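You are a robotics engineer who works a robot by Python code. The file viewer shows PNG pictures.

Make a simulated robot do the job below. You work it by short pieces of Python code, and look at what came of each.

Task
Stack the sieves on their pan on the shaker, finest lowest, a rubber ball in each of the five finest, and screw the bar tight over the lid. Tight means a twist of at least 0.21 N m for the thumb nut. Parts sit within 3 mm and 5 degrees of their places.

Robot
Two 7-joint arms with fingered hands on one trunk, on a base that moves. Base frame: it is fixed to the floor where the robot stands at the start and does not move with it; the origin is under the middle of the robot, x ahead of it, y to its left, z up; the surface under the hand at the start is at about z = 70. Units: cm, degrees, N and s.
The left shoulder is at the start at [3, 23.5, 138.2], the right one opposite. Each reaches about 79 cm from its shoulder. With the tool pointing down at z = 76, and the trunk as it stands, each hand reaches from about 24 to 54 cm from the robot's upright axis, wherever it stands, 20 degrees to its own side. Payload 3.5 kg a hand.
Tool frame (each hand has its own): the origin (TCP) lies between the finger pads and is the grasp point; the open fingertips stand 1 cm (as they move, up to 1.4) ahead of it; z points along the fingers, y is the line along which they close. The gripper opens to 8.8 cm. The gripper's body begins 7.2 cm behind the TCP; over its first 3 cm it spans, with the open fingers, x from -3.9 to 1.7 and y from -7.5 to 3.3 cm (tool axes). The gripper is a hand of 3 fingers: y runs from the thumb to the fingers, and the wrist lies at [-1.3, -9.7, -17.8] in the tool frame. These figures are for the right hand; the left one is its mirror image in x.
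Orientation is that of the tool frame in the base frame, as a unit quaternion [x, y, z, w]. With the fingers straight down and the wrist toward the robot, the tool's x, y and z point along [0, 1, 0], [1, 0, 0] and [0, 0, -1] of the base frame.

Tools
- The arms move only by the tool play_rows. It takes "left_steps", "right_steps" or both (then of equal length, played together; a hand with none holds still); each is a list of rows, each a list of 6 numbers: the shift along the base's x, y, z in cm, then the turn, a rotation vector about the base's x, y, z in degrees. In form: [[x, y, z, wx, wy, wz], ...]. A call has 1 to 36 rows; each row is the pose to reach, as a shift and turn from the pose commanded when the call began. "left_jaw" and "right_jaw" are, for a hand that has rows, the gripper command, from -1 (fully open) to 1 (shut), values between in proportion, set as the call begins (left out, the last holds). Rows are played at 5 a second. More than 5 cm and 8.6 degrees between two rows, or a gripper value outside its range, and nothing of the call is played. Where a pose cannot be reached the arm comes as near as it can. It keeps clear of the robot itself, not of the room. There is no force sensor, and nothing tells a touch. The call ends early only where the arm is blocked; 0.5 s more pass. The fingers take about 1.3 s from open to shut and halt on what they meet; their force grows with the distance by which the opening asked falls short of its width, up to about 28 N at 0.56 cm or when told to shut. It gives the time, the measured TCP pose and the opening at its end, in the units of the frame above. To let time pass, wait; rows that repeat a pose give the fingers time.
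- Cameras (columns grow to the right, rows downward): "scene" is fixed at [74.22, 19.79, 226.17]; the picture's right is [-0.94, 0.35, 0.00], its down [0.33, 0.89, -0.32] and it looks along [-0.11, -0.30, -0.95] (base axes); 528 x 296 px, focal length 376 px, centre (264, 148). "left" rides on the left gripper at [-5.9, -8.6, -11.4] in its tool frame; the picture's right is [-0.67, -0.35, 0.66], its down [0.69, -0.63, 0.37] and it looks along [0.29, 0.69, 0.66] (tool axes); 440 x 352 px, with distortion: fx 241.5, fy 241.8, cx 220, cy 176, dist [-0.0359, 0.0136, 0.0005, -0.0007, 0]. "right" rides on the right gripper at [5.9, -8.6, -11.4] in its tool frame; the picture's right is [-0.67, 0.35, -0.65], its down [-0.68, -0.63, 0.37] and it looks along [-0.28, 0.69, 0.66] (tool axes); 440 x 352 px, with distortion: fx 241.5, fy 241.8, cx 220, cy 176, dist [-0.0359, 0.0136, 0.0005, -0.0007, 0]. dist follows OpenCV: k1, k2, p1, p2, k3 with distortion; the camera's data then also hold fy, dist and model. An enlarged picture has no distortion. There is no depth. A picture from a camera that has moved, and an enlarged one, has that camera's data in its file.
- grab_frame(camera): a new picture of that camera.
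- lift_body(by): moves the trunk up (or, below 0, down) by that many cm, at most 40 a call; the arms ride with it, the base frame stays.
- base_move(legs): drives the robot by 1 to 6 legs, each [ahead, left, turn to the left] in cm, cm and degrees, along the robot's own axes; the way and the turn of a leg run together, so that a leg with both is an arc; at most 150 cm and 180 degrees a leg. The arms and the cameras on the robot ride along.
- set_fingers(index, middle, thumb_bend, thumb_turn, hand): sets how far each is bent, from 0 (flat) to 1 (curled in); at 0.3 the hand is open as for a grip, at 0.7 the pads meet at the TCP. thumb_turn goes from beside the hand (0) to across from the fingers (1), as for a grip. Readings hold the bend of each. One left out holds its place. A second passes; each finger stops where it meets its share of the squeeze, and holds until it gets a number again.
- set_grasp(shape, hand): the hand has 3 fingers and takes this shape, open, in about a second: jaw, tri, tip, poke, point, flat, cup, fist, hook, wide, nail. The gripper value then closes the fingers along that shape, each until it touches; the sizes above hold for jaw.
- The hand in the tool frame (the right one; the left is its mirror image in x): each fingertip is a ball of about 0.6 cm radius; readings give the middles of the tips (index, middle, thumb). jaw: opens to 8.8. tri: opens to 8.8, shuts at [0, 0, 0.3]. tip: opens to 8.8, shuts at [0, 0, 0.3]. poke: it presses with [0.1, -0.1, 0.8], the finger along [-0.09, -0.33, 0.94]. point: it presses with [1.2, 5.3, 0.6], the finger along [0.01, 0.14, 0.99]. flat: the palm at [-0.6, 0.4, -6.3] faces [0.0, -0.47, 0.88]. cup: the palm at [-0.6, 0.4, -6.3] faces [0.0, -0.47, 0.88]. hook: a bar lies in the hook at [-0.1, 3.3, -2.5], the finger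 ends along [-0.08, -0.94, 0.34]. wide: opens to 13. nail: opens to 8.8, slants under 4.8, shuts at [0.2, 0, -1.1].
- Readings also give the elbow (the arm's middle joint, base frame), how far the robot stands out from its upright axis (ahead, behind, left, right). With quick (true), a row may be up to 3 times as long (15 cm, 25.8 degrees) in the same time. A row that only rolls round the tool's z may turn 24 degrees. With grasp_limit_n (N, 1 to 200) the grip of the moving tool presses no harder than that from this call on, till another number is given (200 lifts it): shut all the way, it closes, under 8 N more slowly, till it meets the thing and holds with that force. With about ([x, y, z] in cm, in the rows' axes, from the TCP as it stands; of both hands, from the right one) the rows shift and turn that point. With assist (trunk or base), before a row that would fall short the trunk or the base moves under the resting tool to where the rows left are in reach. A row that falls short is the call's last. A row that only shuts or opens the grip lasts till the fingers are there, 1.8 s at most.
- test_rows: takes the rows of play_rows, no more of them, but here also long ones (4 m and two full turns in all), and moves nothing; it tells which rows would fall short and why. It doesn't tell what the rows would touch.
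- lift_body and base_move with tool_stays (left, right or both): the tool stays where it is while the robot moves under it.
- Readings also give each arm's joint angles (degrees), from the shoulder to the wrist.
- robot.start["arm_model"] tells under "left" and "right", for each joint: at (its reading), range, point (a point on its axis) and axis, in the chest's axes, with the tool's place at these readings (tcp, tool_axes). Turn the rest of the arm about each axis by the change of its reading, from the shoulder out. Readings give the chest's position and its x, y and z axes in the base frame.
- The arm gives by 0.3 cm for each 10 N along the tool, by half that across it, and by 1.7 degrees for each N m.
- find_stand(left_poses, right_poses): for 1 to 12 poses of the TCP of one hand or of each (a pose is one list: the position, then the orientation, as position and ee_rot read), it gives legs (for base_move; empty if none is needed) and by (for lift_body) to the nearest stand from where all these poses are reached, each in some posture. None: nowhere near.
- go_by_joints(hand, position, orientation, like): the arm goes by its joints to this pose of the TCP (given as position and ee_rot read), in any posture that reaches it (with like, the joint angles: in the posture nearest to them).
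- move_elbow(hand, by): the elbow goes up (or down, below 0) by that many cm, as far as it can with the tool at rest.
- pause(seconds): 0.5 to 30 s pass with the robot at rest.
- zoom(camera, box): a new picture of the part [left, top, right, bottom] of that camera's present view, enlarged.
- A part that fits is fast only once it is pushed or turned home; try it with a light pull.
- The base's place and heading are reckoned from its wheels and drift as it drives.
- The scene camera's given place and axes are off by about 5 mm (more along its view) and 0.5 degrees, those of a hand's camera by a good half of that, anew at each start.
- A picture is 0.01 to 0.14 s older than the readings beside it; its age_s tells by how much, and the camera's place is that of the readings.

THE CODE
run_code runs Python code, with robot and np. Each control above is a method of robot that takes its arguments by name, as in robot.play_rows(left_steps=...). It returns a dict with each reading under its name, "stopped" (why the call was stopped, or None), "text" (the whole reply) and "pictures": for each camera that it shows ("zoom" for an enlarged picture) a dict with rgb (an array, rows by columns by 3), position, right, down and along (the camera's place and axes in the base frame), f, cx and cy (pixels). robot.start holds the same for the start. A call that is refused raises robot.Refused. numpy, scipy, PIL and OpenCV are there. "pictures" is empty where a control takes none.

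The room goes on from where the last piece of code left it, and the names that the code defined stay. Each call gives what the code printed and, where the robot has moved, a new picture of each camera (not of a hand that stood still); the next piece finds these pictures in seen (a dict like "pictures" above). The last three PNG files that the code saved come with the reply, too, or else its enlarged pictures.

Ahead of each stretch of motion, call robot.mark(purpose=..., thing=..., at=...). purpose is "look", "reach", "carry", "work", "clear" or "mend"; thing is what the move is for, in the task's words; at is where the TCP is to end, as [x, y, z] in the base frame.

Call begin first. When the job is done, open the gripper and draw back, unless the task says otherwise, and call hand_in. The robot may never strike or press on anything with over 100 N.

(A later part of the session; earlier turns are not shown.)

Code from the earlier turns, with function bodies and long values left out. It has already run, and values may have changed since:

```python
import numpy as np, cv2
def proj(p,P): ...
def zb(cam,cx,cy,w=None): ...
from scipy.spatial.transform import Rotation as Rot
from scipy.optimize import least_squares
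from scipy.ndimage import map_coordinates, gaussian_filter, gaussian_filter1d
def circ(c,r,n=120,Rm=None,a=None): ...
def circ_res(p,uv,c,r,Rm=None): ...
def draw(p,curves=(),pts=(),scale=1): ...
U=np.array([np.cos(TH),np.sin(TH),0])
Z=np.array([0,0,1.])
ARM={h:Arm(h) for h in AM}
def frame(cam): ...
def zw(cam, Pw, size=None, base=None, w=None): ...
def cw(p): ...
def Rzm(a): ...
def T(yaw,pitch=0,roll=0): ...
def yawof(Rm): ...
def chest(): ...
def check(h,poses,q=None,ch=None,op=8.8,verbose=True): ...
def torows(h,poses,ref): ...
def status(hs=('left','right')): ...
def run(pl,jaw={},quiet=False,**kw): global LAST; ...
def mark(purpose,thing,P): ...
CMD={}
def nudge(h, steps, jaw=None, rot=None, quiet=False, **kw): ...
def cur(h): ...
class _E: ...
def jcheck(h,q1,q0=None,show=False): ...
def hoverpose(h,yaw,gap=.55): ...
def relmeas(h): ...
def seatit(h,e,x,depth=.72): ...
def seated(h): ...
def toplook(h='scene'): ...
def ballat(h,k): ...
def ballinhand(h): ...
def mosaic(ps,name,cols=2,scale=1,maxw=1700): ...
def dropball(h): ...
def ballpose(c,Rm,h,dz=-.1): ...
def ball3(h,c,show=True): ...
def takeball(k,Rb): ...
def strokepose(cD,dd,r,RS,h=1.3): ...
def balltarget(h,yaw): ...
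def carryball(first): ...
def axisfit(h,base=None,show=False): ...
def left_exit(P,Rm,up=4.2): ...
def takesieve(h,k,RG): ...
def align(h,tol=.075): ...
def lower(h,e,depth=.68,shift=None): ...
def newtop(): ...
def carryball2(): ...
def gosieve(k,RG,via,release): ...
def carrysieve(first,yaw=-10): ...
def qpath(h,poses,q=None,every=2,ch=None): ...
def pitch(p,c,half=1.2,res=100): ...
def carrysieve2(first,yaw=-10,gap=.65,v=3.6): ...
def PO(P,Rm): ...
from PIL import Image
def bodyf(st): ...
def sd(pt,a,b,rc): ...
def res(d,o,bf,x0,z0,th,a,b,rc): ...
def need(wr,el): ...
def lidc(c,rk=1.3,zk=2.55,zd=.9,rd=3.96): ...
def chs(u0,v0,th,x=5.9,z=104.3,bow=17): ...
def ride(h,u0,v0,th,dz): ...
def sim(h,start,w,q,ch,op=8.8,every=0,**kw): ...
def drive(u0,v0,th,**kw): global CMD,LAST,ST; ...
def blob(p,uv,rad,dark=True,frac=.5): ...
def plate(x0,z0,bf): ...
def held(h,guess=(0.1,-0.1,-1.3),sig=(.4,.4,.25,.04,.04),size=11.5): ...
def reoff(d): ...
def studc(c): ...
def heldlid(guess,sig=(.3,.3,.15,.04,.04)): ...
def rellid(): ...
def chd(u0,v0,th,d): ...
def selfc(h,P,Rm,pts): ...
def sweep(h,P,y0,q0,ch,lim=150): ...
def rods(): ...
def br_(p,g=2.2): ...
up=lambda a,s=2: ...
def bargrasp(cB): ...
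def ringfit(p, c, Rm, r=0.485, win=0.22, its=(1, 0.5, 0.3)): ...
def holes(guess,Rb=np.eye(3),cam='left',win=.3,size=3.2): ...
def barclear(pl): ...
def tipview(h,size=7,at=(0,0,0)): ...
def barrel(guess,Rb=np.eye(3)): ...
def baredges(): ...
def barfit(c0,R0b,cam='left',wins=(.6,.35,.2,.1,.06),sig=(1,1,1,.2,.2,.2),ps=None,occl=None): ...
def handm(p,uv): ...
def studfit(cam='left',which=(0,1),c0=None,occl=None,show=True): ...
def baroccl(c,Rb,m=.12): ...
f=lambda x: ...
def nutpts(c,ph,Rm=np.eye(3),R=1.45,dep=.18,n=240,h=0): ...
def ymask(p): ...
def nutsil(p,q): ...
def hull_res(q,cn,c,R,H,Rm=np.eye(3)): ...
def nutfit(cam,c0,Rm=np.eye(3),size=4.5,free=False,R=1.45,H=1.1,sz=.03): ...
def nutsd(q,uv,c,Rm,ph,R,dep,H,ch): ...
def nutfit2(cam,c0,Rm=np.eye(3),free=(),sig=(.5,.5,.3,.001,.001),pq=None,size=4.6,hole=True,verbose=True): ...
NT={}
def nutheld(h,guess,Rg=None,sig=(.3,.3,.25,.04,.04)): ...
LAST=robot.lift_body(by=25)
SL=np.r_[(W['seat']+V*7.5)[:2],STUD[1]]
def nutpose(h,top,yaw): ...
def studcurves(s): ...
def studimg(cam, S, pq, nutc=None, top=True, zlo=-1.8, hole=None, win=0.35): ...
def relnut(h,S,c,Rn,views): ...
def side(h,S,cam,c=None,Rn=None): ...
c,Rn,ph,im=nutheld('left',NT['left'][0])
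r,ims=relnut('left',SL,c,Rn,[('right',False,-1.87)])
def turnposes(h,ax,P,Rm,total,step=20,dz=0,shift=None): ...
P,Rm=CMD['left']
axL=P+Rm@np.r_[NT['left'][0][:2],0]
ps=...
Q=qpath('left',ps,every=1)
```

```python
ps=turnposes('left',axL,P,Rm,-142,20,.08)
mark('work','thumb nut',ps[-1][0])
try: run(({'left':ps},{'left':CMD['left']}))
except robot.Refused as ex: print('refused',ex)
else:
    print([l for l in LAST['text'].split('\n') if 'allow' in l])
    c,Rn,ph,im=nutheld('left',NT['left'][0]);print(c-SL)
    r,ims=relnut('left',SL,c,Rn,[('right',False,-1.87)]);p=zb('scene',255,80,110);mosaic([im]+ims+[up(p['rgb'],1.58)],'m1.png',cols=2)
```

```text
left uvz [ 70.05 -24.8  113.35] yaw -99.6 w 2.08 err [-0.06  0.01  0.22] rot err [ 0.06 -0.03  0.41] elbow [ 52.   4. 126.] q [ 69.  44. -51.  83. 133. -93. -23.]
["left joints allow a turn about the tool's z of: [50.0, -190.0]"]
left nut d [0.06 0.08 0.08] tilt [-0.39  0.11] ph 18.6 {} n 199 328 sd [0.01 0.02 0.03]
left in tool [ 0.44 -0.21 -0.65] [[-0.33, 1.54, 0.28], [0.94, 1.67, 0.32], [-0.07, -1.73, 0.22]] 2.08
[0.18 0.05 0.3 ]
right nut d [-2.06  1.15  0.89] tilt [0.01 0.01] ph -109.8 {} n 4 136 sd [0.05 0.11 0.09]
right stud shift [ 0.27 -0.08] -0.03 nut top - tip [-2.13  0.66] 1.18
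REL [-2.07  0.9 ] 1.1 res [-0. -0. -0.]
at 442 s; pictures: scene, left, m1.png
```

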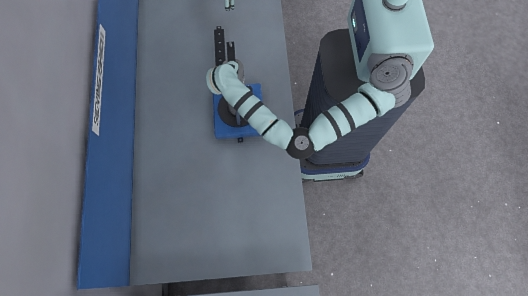

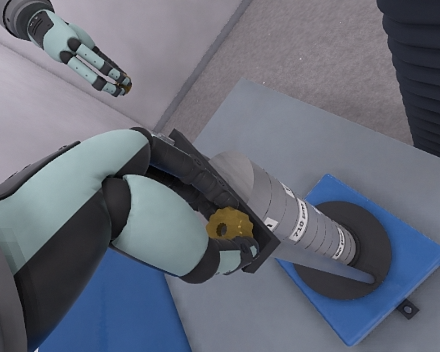

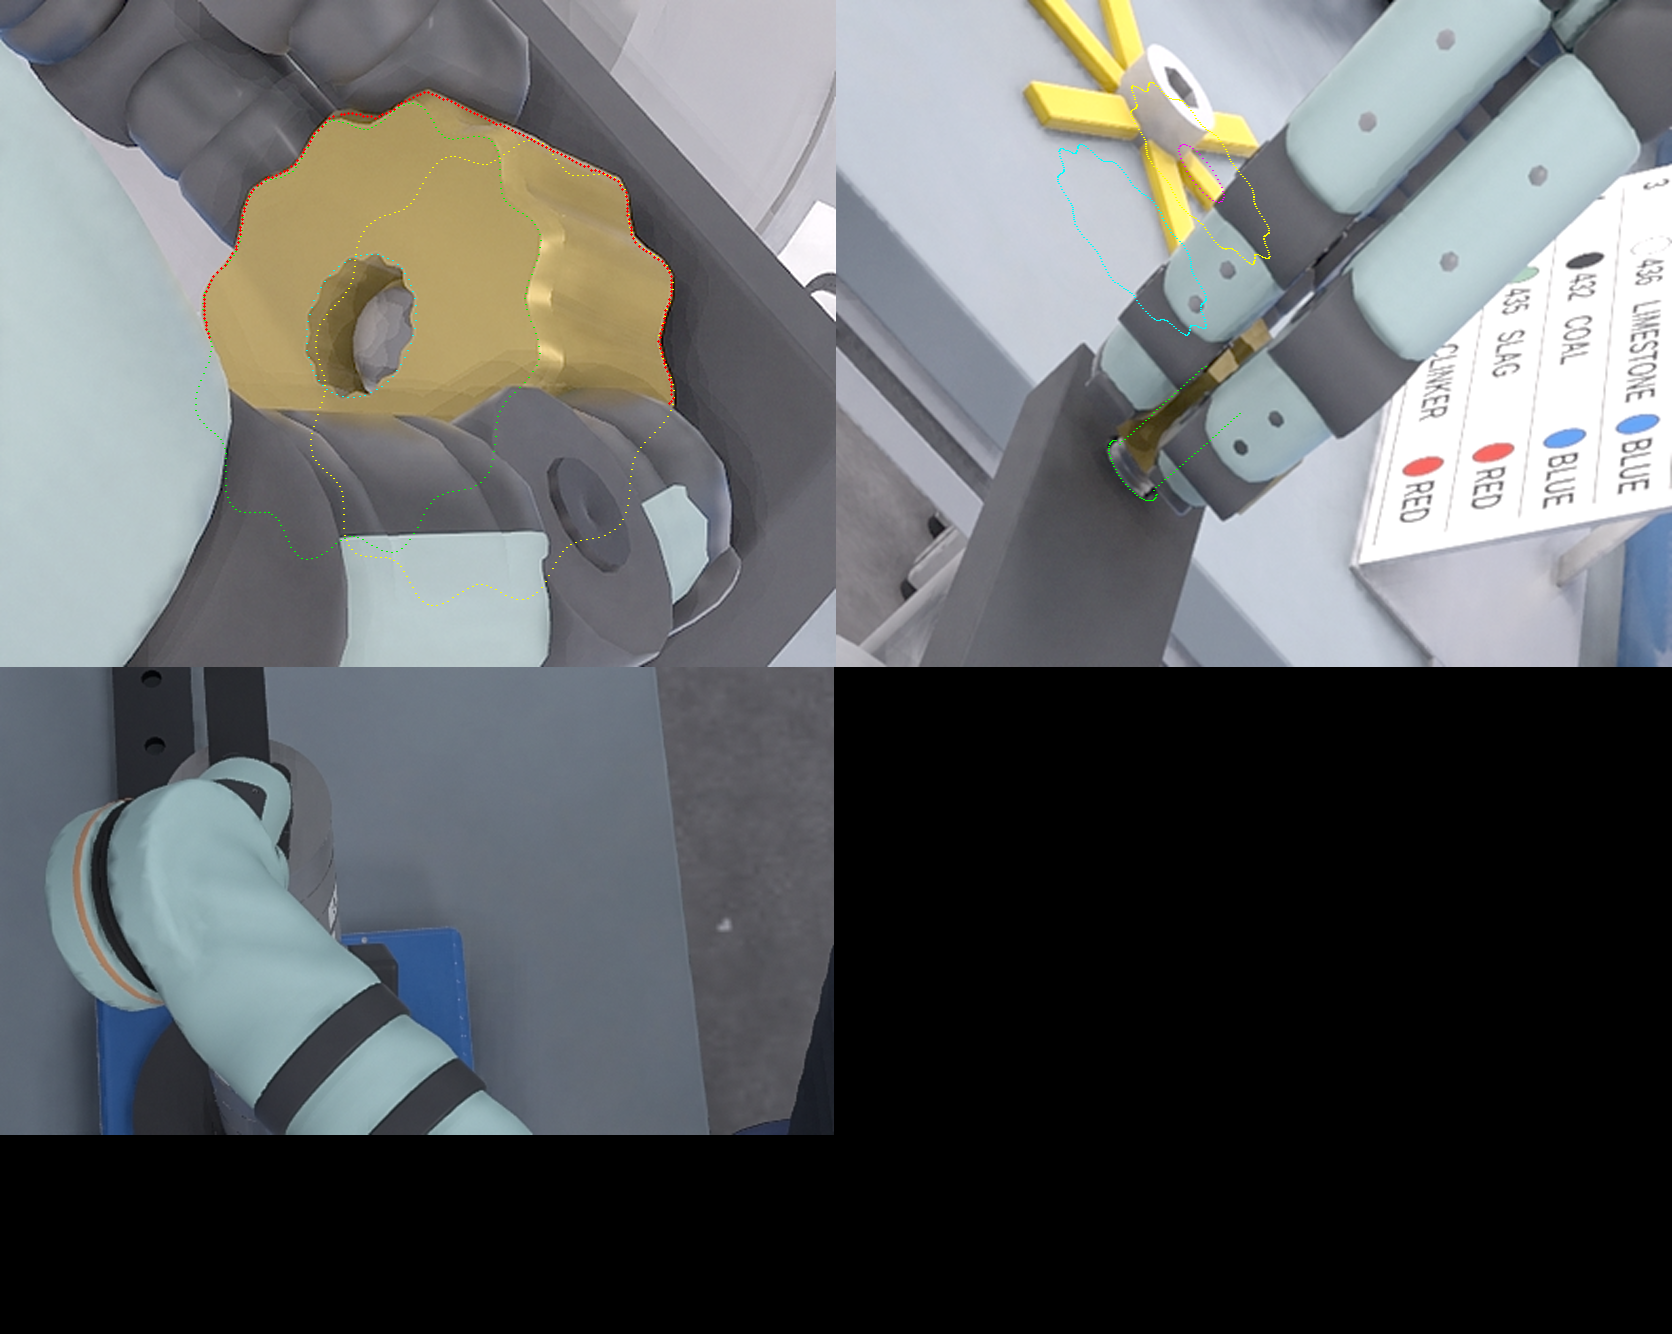

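```python
def boredepth(h,c,Rn=np.eye(3),show=False):
    p=zw(h,c-Z*.1,1.6);q=cw(p);g=p['rgb'].astype(float);sat=gaussian_filter((g[...,0]-g[...,2])/(g.mean(2)+5),1.2)
    hole=cv2.fillPoly(np.zeros(sat.shape,np.uint8),[np.round(proj(q,circ(c,.36,60,Rn))-.5).astype(np.int32)],1)>0
    grey=(sat<.33)&hole;d=q['position']-c;a0=np.arctan2(d[1],d[0]);dep=None
    if grey.sum()>30:
        cn=max(cv2.findContours(grey.astype(np.uint8),cv2.RETR_EXTERNAL,cv2.CHAIN_APPROX_NONE)[0],key=len)[:,0]
        inner=cv2.erode(hole.astype(np.uint8),np.ones((7,7),np.uint8))>0;cn=cn[inner[cn[:,1],cn[:,0]]]+.5
        if len(cn)>10:
            s=least_squares(lambda x:circ_res(q,cn,c-Rn[:,2]*x[0],.31,Rn),[.25],loss='soft_l1');dep=s.x[0]
    qq=dict(q);qq['rgb']=br_(p);im=draw(qq,[circ(c,.43,60,Rn)]+([circ(c-Rn[:,2]*dep,.31,60,Rn)] if dep is not None else []),np.zeros((0,2)),scale=1.9)
    print('tip below nut top',None if dep is None else round(dep,3));return dep,im
dep,im=boredepth('left',c);Image.fromarray(im).save('m1.png')
```

```text
tip below nut top 0.325
at 442 s; pictures: m1.png
```

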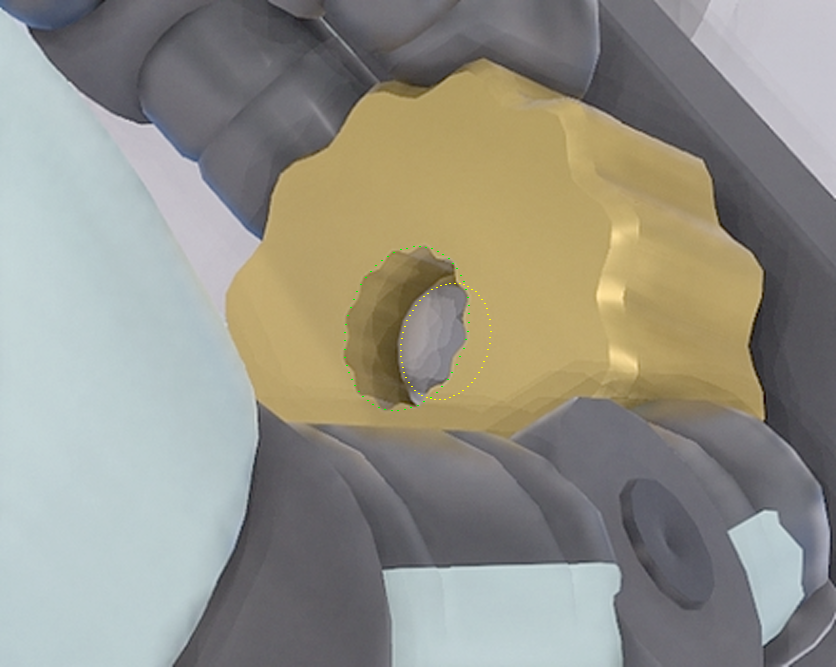

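```python
P,Rm=CMD['left'];ax2=P+Rm@np.r_[NT['left'][0][:2],0];print(axL,ax2,c)
AX={'left':np.r_[(axL+ax2)[:2]/2,0]};CT={'left':np.array([.24,-.1,-.45]),'right':np.array([-.2,-.15,-.45])};ZN={'left':c[2]}
def nutP(h,yaw,dz=0):
    Rm=T(yaw);return np.r_[AX[h][:2],ZN[h]+dz]-Rm@CT[h],Rm
def sweeprows(h,y0,y1,step,dz0=0,dz1=0,start=None):
    n=max(2,int(np.ceil(abs(y1-y0)/step))+1);w=np.ones(n);w[0]=w[-1]=.5;f=np.cumsum(w)/w.sum();ps=[nutP(h,y0+(y1-y0)*t,dz0+(dz1-dz0)*t) for t in f]
    return ps
def back(h,y1,op=4.2,step=23.5):
    y0=yawof(CMD[h][1]);ps=[CMD[h],nutP(h,y0)]+sweeprows(h,y0,y1,step)
    run(({h:ps},{h:CMD[h]}),jaw={h:1-2*op/8.8},quiet=True)
mark('work','thumb nut',nutP('left',55)[0]);back('left',55);status(['left'])
c,Rn,ph,im=nutheld('left',CT['left'],sig=(.3,.3,.25,.01,.01));dep,im2=boredepth('left',c);print(c-np.r_[AX['left'][:2],ZN['left']])
p=zw('right',SL-Z*.3,4.2);mosaic([im,im2,up(br_(p),1.9)],'m1.png',cols=2)
```

```text
[ 61.58 -42.38 113.05] [ 61.64 -42.3  113.13] [ 61.58 -42.29 114.  ]
left uvz [ 70.85 -24.69 113.74] yaw 55.4 w 4.13 err [0.06 0.06 0.2 ] rot err [-0.18  0.09  0.41] elbow [ 54.  -7. 141.] q [ 106.   34.  -98.   93.  120. -116.  173.]
left nut d [ 0.01 -0.09 -0.27] tilt [ 0.31 -0.12] ph -12.9 {} n 234 375 sd [0.   0.01 0.01]
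left in tool [ 0.16 -0.15 -0.18] [[-0.52, 2.67, 0.3], [0.9, 2.6, 0.4], [-0.02, -2.84, 0.35]] 4.13
tip below nut top 0.315
[ 0.07 -0.04 -0.07]
at 446 s; pictures: scene, left, m1.png
```

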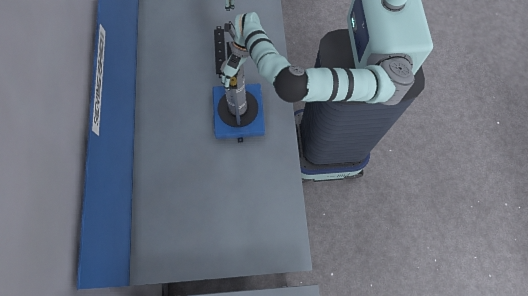

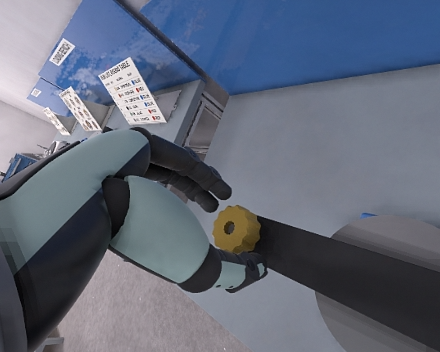

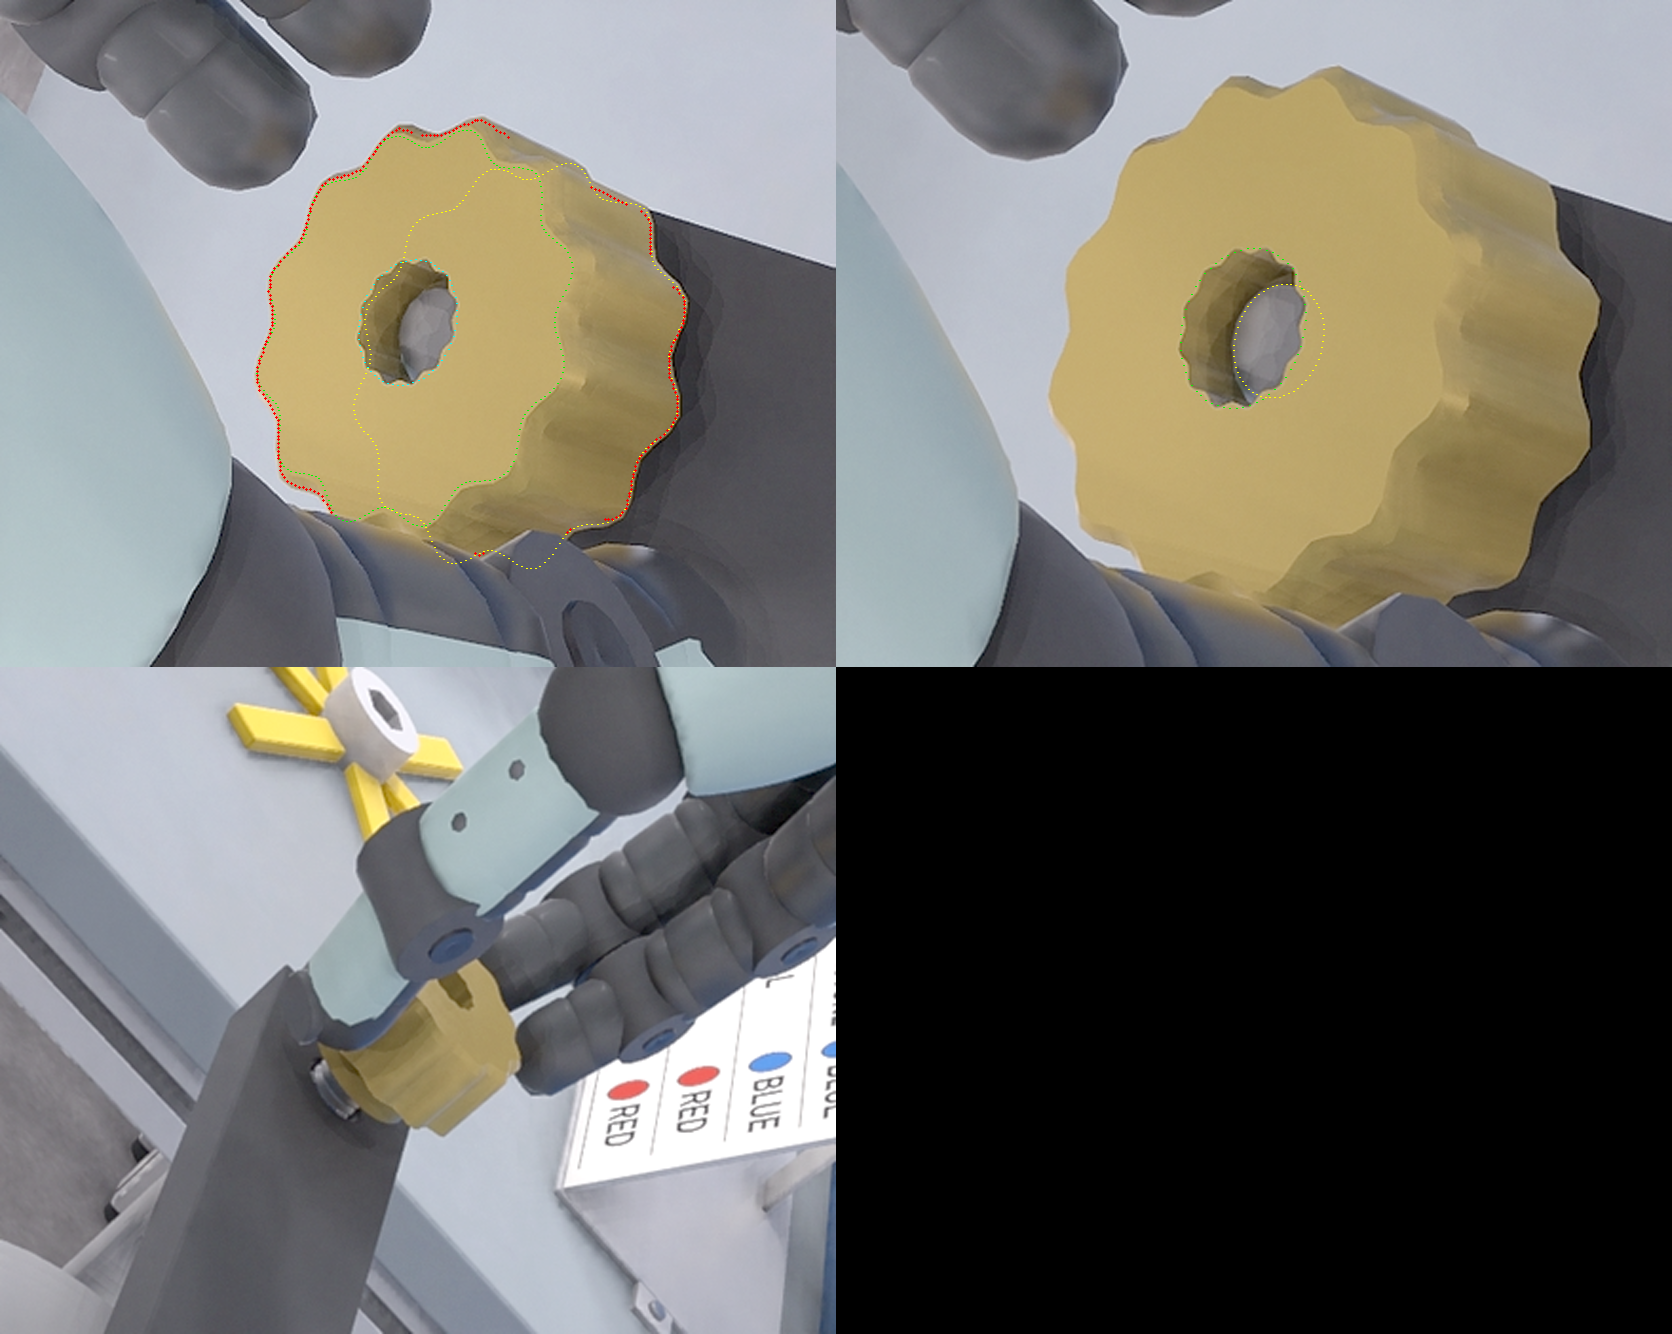

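```python
ZN['left']-=.25
def stroke(h,y1,op=2.05,step=20,dz=-.05,nclose=3):
    y0=yawof(CMD[h][1]);ps=[nutP(h,y0)]*nclose+sweeprows(h,y0,y1,step,0,dz)
    run(({h:ps},{h:CMD[h]}),jaw={h:1-2*op/8.8},quiet=True);ZN[h]+=dz
def look(h,lab=''):
    c,Rn,ph,im=nutheld(h,NT[h][0] if h in NT else CT[h],sig=(.3,.3,.25,.01,.01));dep,im2=boredepth(h,c);P,Rm=cur(h)
    print(lab,'yaw %.1f'%yawof(Rm),'ph %.1f'%(np.degrees(ph)%30),'ph-yaw %.1f'%((np.degrees(ph)-yawof(Rm))%30),'axis',c-np.r_[AX[h][:2],ZN[h]],'err',P-CMD[h][0],np.degrees(Rot.from_matrix(Rm@CMD[h][1].T).as_rotvec()));return c,ph,dep,[im,im2]
print((-12.9-55.4)%30)
stroke('left',-100);NT['left']=(CT['left'],None);c,ph,dep,ims=look('left');mosaic(ims,'m1.png')
```

```text
21.700000000000003
left nut d [0.08 0.06 0.08] tilt [-0.1   0.01] ph 24.9 {} n 217 341 sd [0.   0.02 0.02]
left in tool [ 0.28 -0.19 -0.53] [[-0.48, 1.49, 0.31], [0.85, 1.74, 0.29], [-0.1, -1.71, 0.2]] 2.06
tip below nut top 0.272
 yaw -99.7 ph 24.9 ph-yaw 4.5 axis [-0.11  0.24  0.31] err [-0.19  0.17  0.23] [-0.09 -0.18  0.31]
at 448 s; pictures: scene, left, m1.png
```

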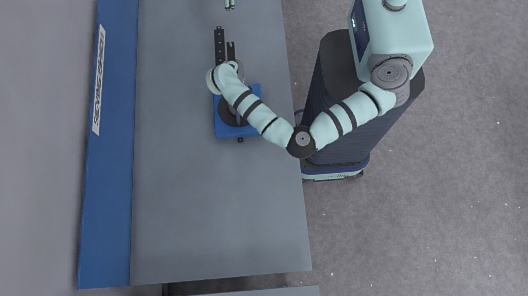

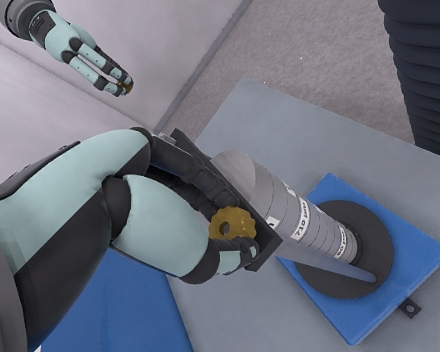

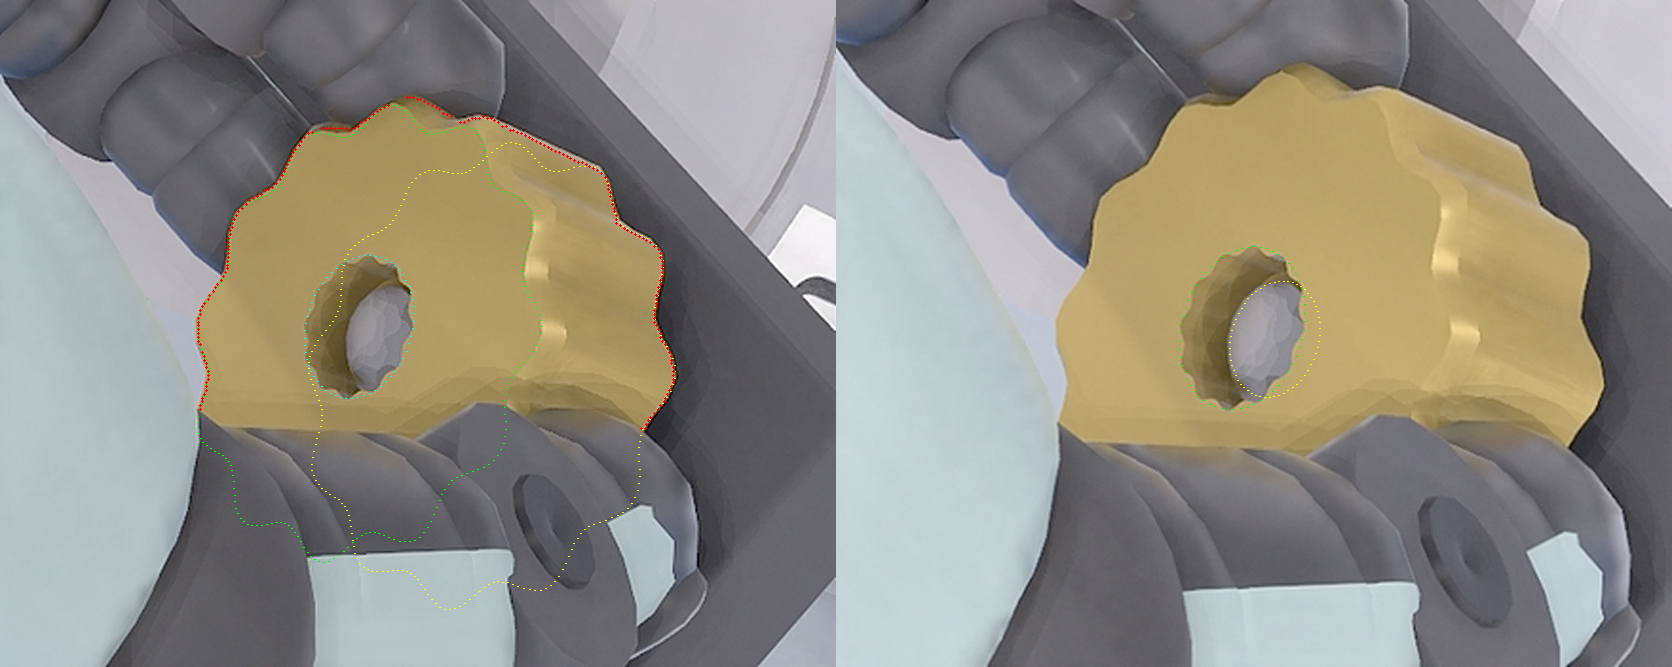

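```python
YH,YL=50,-104
for i in range(3):
    back('left',YH);stroke('left',YL)
back('left',YH);status(['left'])
NT['left']=(CT['left'],None);c,ph,dep,ims=look('left')
p=zw('right',SL-Z*1,3.5);q=cw(p);s_,E=studimg('right',SL+U*.15,(p,q),top=False,zlo=-1.8,hole=-1.87,win=.3)
qq=dict(q);qq['rgb']=br_(p);ct=s_+Z*dep
ims.append(draw(qq,[circ(s_-Z*1.87,.485,50),circ(ct-Z*1.6,.9,80),circ(ct-Z*1.21,1.477,120),circ(ct,.43,40)],np.zeros((0,2)),scale=1.9));mosaic(ims,'m1.png',cols=2)
```

```text
left uvz [ 70.76 -24.76 113.25] yaw 50.3 w 4.12 err [-0.04  0.04  0.16] rot err [-0.25  0.2   0.32] elbow [ 54.  -6. 141.] q [ 107.   34. -100.   95.  115. -110.  167.]
left nut d [-0.06  0.01 -0.04] tilt [ 0.4  -0.14] ph -1.2 {} n 229 383 sd [0.01 0.01 0.01]
left in tool [ 0.28 -0.14 -0.41] [[-0.42, 2.61, 0.32], [1.03, 2.62, 0.28], [0.03, -2.78, 0.21]] 4.12
tip below nut top 0.104
 yaw 50.3 ph 28.8 ph-yaw 8.5 axis [-0.1   0.04  0.12] err [-0.04  0.04  0.16] [-0.25  0.2   0.32]
at 472 s; pictures: scene, left, m1.png
```

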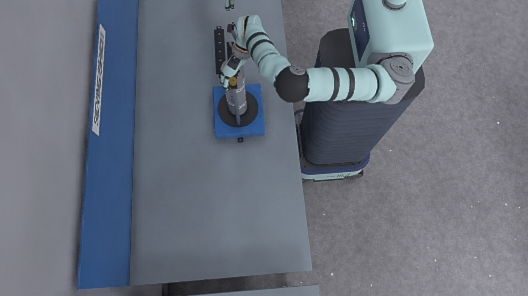

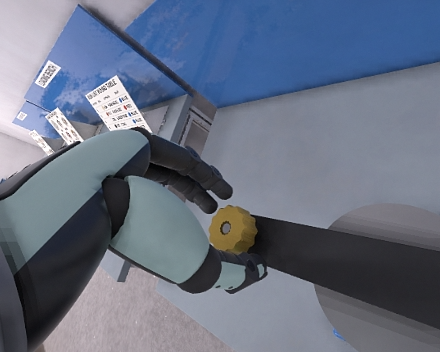

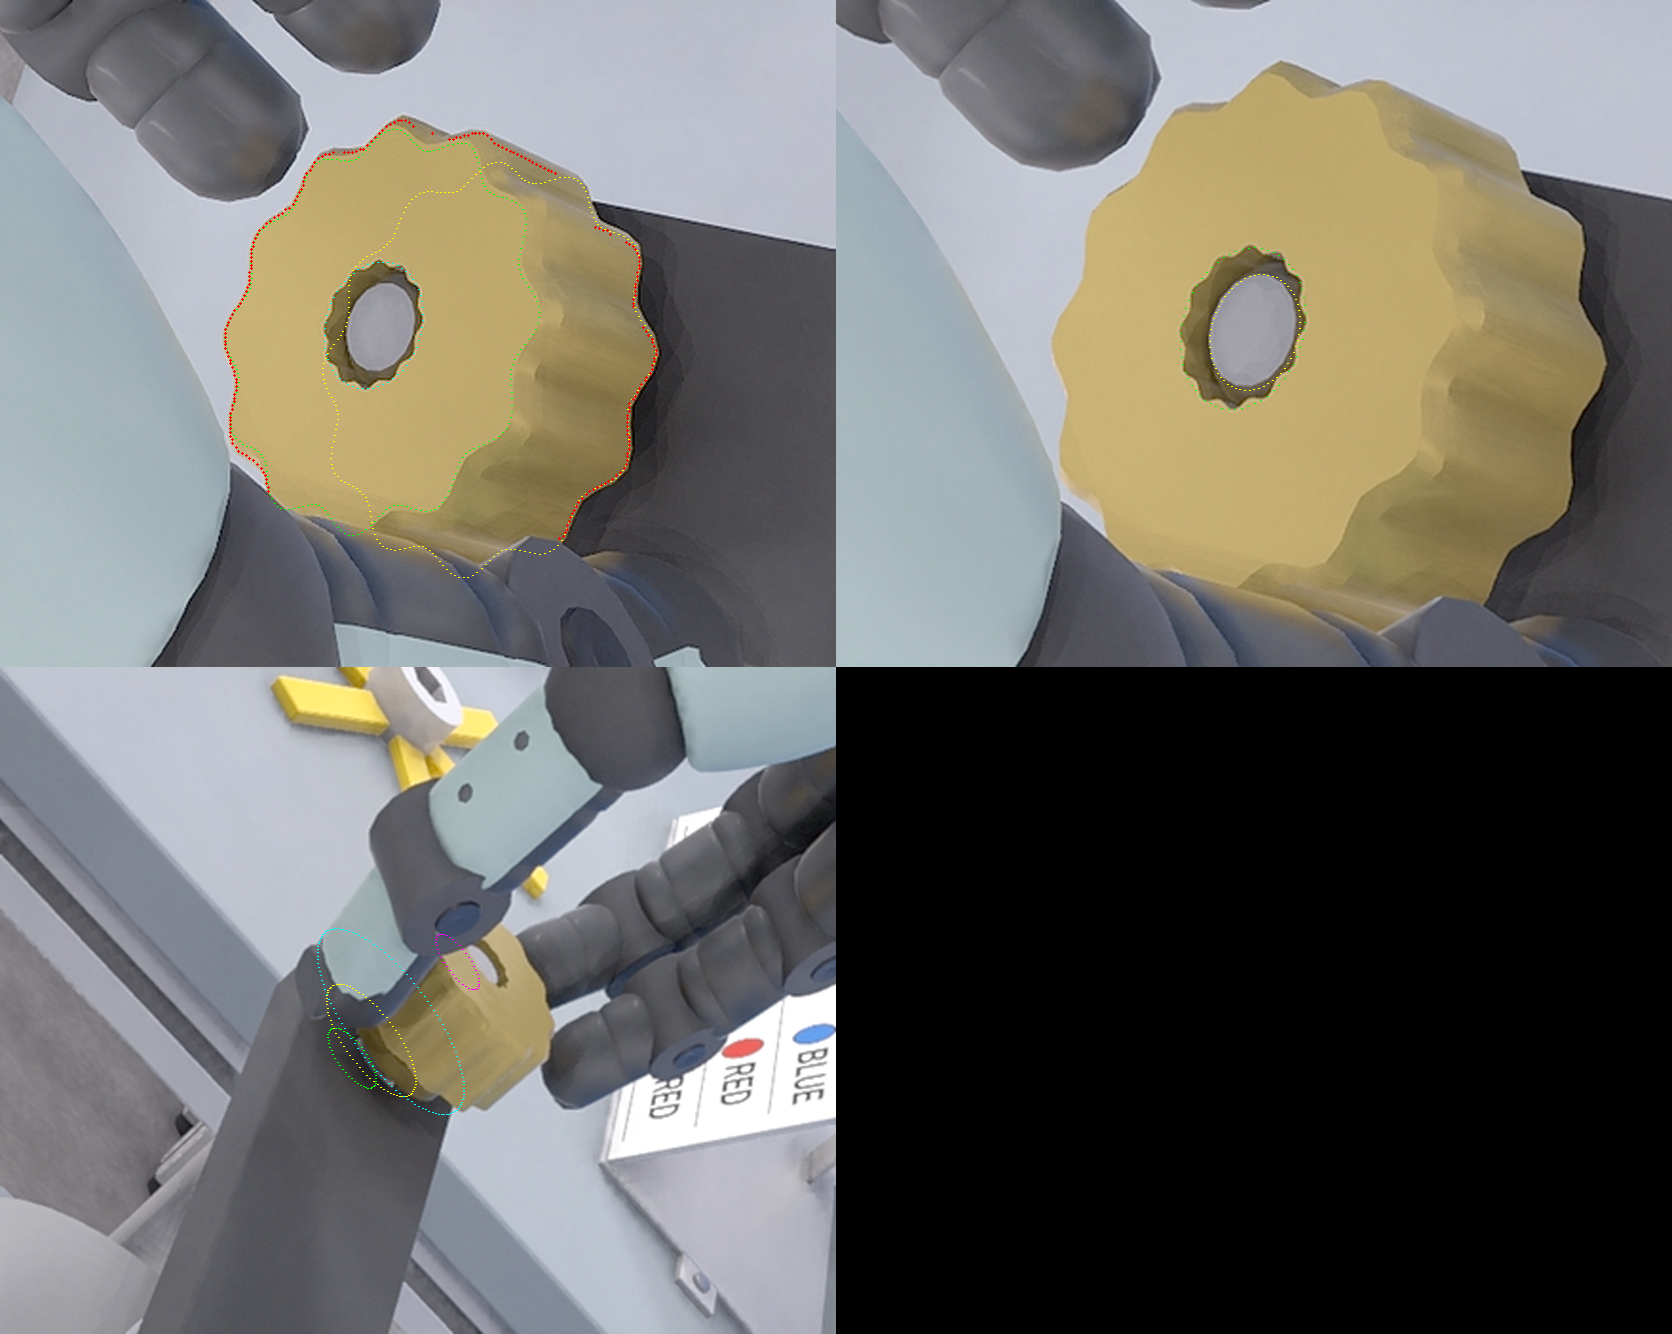

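```python
import inspect
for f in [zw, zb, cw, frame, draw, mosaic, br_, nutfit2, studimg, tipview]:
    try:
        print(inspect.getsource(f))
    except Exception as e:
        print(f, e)
status()
p=zw('right',SL-Z*1,4.2)
from PIL import Image
Image.fromarray(br_(p).astype(np.uint8)).resize((880,704)).save('a.png')
Image.fromarray(frame('right')['rgb']).resize((880,704)).save('b.png')
Image.fromarray(frame('left')['rgb']).resize((880,704)).save('c.png')
```

```text
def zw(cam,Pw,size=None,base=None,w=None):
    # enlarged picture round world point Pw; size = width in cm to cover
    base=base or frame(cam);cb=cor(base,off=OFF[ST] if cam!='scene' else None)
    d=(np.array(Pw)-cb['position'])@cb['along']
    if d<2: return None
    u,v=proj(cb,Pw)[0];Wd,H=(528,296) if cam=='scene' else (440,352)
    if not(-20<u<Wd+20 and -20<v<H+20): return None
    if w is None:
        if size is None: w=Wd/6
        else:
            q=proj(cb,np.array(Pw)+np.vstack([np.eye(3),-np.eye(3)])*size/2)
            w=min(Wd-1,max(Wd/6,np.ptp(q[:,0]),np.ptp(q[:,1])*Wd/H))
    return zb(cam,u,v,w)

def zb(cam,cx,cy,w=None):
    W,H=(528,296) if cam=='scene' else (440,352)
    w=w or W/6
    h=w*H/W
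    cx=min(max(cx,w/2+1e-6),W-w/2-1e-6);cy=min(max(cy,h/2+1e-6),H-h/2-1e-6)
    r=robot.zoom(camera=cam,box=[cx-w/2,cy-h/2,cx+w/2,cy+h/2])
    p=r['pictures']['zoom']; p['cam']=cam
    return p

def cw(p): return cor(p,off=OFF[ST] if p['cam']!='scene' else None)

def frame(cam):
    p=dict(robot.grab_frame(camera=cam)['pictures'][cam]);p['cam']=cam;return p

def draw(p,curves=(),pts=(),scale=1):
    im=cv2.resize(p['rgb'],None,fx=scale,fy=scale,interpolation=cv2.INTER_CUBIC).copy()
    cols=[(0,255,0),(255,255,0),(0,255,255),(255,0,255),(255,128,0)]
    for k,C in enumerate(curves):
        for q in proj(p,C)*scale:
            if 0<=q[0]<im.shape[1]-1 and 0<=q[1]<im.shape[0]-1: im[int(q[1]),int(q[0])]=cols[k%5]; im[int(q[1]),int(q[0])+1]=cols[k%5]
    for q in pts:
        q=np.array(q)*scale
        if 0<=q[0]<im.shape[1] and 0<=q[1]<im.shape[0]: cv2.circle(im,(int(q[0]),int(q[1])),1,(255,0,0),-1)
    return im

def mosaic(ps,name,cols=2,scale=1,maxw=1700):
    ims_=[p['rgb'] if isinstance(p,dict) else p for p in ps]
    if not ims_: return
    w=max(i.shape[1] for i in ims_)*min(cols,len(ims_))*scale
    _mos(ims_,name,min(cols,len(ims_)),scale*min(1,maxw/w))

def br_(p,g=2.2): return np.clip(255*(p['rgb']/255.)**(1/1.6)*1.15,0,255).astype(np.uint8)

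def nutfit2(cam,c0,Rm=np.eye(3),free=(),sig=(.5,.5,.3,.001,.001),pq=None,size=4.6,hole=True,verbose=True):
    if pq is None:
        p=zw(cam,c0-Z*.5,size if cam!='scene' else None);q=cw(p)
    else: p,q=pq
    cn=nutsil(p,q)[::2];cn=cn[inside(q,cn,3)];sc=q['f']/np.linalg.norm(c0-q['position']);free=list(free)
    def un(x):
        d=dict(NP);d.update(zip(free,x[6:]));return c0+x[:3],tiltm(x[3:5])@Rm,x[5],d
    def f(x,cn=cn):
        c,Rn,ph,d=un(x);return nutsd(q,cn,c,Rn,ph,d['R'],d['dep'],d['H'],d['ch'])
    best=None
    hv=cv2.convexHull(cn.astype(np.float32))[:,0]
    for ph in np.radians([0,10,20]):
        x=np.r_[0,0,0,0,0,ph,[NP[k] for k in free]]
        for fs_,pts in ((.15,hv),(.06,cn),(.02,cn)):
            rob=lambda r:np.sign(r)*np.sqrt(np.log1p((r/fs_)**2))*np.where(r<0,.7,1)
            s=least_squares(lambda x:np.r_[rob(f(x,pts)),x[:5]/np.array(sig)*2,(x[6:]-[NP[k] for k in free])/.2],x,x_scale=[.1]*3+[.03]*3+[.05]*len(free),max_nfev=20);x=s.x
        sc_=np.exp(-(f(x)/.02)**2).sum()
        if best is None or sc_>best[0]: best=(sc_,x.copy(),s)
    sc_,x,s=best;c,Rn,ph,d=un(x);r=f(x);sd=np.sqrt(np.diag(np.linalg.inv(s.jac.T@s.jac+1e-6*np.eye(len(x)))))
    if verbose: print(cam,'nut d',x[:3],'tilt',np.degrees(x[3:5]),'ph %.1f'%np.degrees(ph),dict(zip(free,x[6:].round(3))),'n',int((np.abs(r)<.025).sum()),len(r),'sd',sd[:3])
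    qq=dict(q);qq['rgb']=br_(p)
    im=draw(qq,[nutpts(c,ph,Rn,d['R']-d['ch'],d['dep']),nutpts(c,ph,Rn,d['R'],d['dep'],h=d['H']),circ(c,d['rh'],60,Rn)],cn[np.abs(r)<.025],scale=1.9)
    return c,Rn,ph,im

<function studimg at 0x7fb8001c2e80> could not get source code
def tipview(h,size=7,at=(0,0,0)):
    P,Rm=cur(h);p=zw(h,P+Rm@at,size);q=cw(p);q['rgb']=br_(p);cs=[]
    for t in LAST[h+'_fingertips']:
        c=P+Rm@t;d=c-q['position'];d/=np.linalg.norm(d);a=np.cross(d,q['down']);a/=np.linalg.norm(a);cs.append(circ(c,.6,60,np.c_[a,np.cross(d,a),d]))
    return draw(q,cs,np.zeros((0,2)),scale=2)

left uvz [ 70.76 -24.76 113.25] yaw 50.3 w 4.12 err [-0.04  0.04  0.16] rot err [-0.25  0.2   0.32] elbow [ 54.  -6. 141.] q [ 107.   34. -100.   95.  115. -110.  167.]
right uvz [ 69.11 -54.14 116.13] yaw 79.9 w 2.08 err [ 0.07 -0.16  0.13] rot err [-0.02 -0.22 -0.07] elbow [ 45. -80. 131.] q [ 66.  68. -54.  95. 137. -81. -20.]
at 472 s; pictures: a.png, b.png, c.png
```

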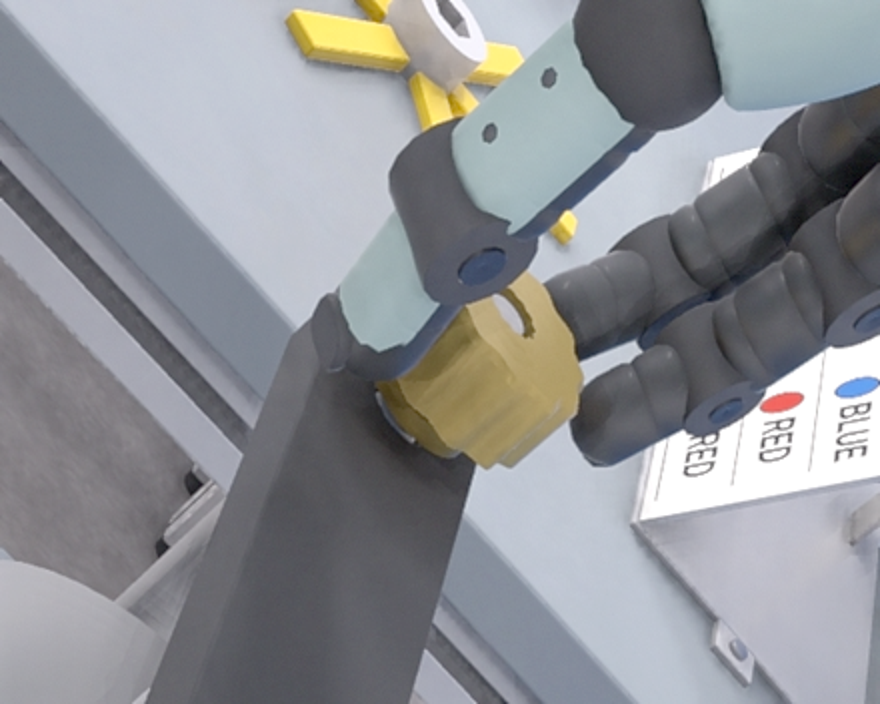

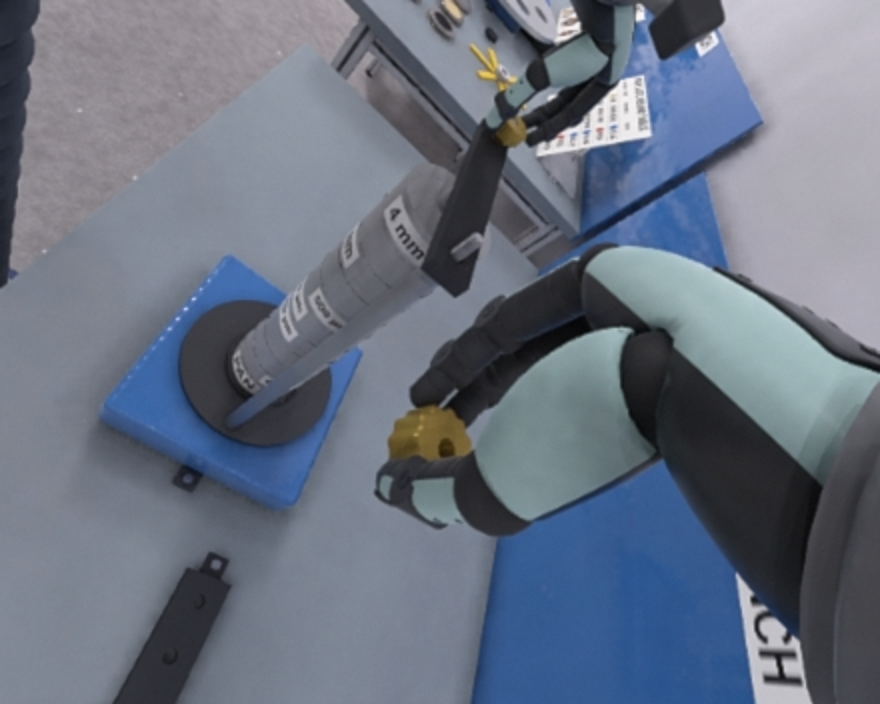

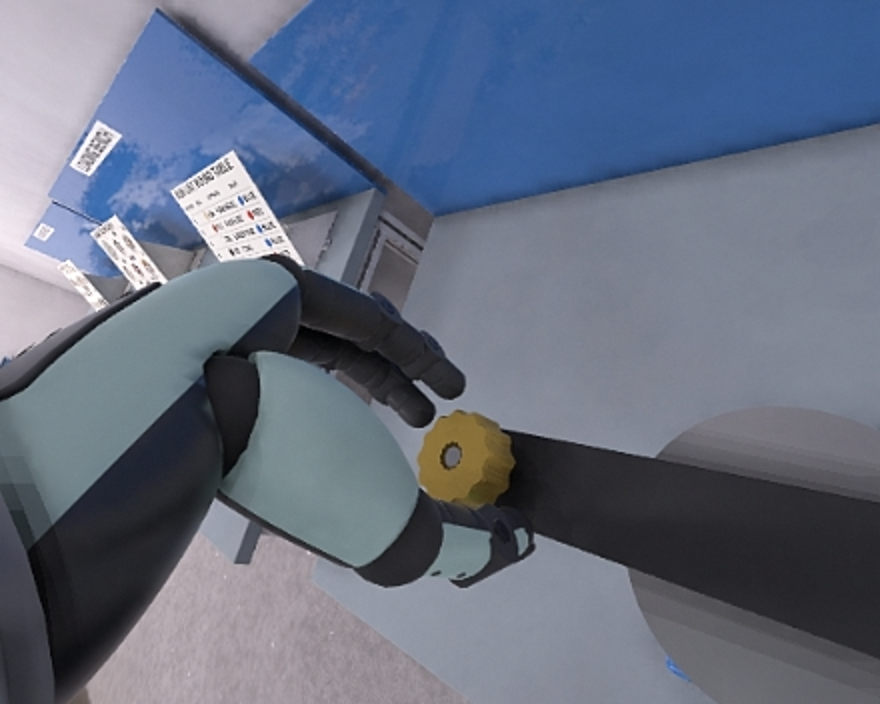

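```python
h='left'
mark('work','left thumb nut',nutP(h,YL)[0])
def side(cam,S,size=3.2):
    p=zw(cam,S-Z*1.1,size);return cv2.resize(br_(p),None,fx=1.3,fy=1.3,interpolation=cv2.INTER_CUBIC)
ims=[]
for k in range(3):
    NT[h]=(CT[h],None);c,ph,dep,im=look(h,'before')
    stroke(h,YL)
    NT[h]=(CT[h],None);c,ph,dep,im=look(h,'after');ims.append(side('right',SL))
    back(h,YH)
ims.append(side('right',SL))
mosaic(ims,'a.png',cols=2)
status()
```

```text
left nut d [-0.06  0.01 -0.04] tilt [ 0.43 -0.12] ph -1.1 {} n 235 385 sd [0.01 0.01 0.01]
left in tool [ 0.28 -0.14 -0.41] [[-0.42, 2.61, 0.32], [1.03, 2.62, 0.28], [0.03, -2.78, 0.21]] 4.12
tip below nut top 0.103
before yaw 50.3 ph 28.9 ph-yaw 8.5 axis [-0.1   0.05  0.12] err [-0.04  0.04  0.16] [-0.25  0.2   0.32]
left nut d [0.14 0.05 0.04] tilt [-0.12  0.04] ph 8.9 {} n 197 330 sd [0.   0.02 0.02]
left in tool [ 0.34 -0.21 -0.5 ] [[-0.52, 1.47, 0.27], [0.9, 1.84, 0.35], [-0.02, -1.83, 0.23]] 2.27
tip below nut top 0.058
after yaw -103.5 ph 8.9 ph-yaw 22.4 axis [-0.06  0.21  0.25] err [-0.21  0.16  0.21] [0.07 0.05 0.5 ]
left nut d [-0.04 -0.06 -0.04] tilt [ 0.41 -0.27] ph 8.6 {} n 262 383 sd [0.   0.01 0.01]
left in tool [ 0.22 -0.16 -0.41] [[-0.65, 2.69, 0.31], [1.01, 2.74, 0.24], [-0.01, -2.74, 0.17]] 4.18
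tip below nut top 0.048
before yaw 50.1 ph 8.6 ph-yaw 18.5 axis [-0.08 -0.14 -0.05] err [-0.04 -0.09 -0.01] [-0.21 -0.06  0.14]
left nut d [0.09 0.05 0.07] tilt [-0.12  0.06] ph -6.6 {} n 189 325 sd [0.   0.02 0.02]
left in tool [ 0.3  -0.19 -0.52] [[-0.63, 1.45, 0.26], [1.03, 1.77, 0.3], [-0.17, -1.72, 0.13]] 2.18
tip below nut top 0.013
after yaw -103.7 ph 23.4 ph-yaw 7.1 axis [-0.11  0.08  0.18] err [-0.2   0.03  0.11] [-0.13 -0.32  0.32]
left nut d [ 0.02 -0.03  0.04] tilt [ 0.5  -0.19] ph -7.5 {} n 296 398 sd [0.   0.01 0.01]
left in tool [ 0.2  -0.1  -0.49] [[-0.48, 2.69, 0.28], [0.93, 2.72, 0.34], [0.0, -2.73, 0.29]] 4.21
tip below nut top 0.004
before yaw 50.4 ph 22.5 ph-yaw 2.1 axis [-0.07 -0.07  0.17] err [-0.09 -0.04  0.13] [-0.07  0.21  0.44]
left nut d [0.06 0.08 0.1 ] tilt [-0.15  0.08] ph 2.6 {} n 201 331 sd [0.   0.02 0.02]
left in tool [ 0.25 -0.2  -0.55] [[-0.44, 1.63, 0.28], [1.0, 1.69, 0.35], [-0.09, -1.78, 0.19]] 2.18
tip below nut top 0.008
after yaw -103.6 ph 2.6 ph-yaw 16.2 axis [-0.14  0.15  0.28] err [-0.19  0.06  0.18] [-0.42 -0.35  0.37]
left uvz [ 70.68 -24.75 112.99] yaw 50.3 w 4.19 err [-0.11  0.06  0.04] rot err [-0.11  0.22  0.28] elbow [ 53.  -7. 143.] q [ 110.   34. -104.   95.  116. -105.  165.]
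right uvz [ 69.22 -53.99 116.23] yaw 79.9 w 2.15 err [ 0.21 -0.05  0.23] rot err [-0.03 -0.21 -0.05] elbow [ 44. -80. 131.] q [ 67.  69. -54.  95. 137. -81. -20.]
at 494 s; pictures: scene, a.png
```

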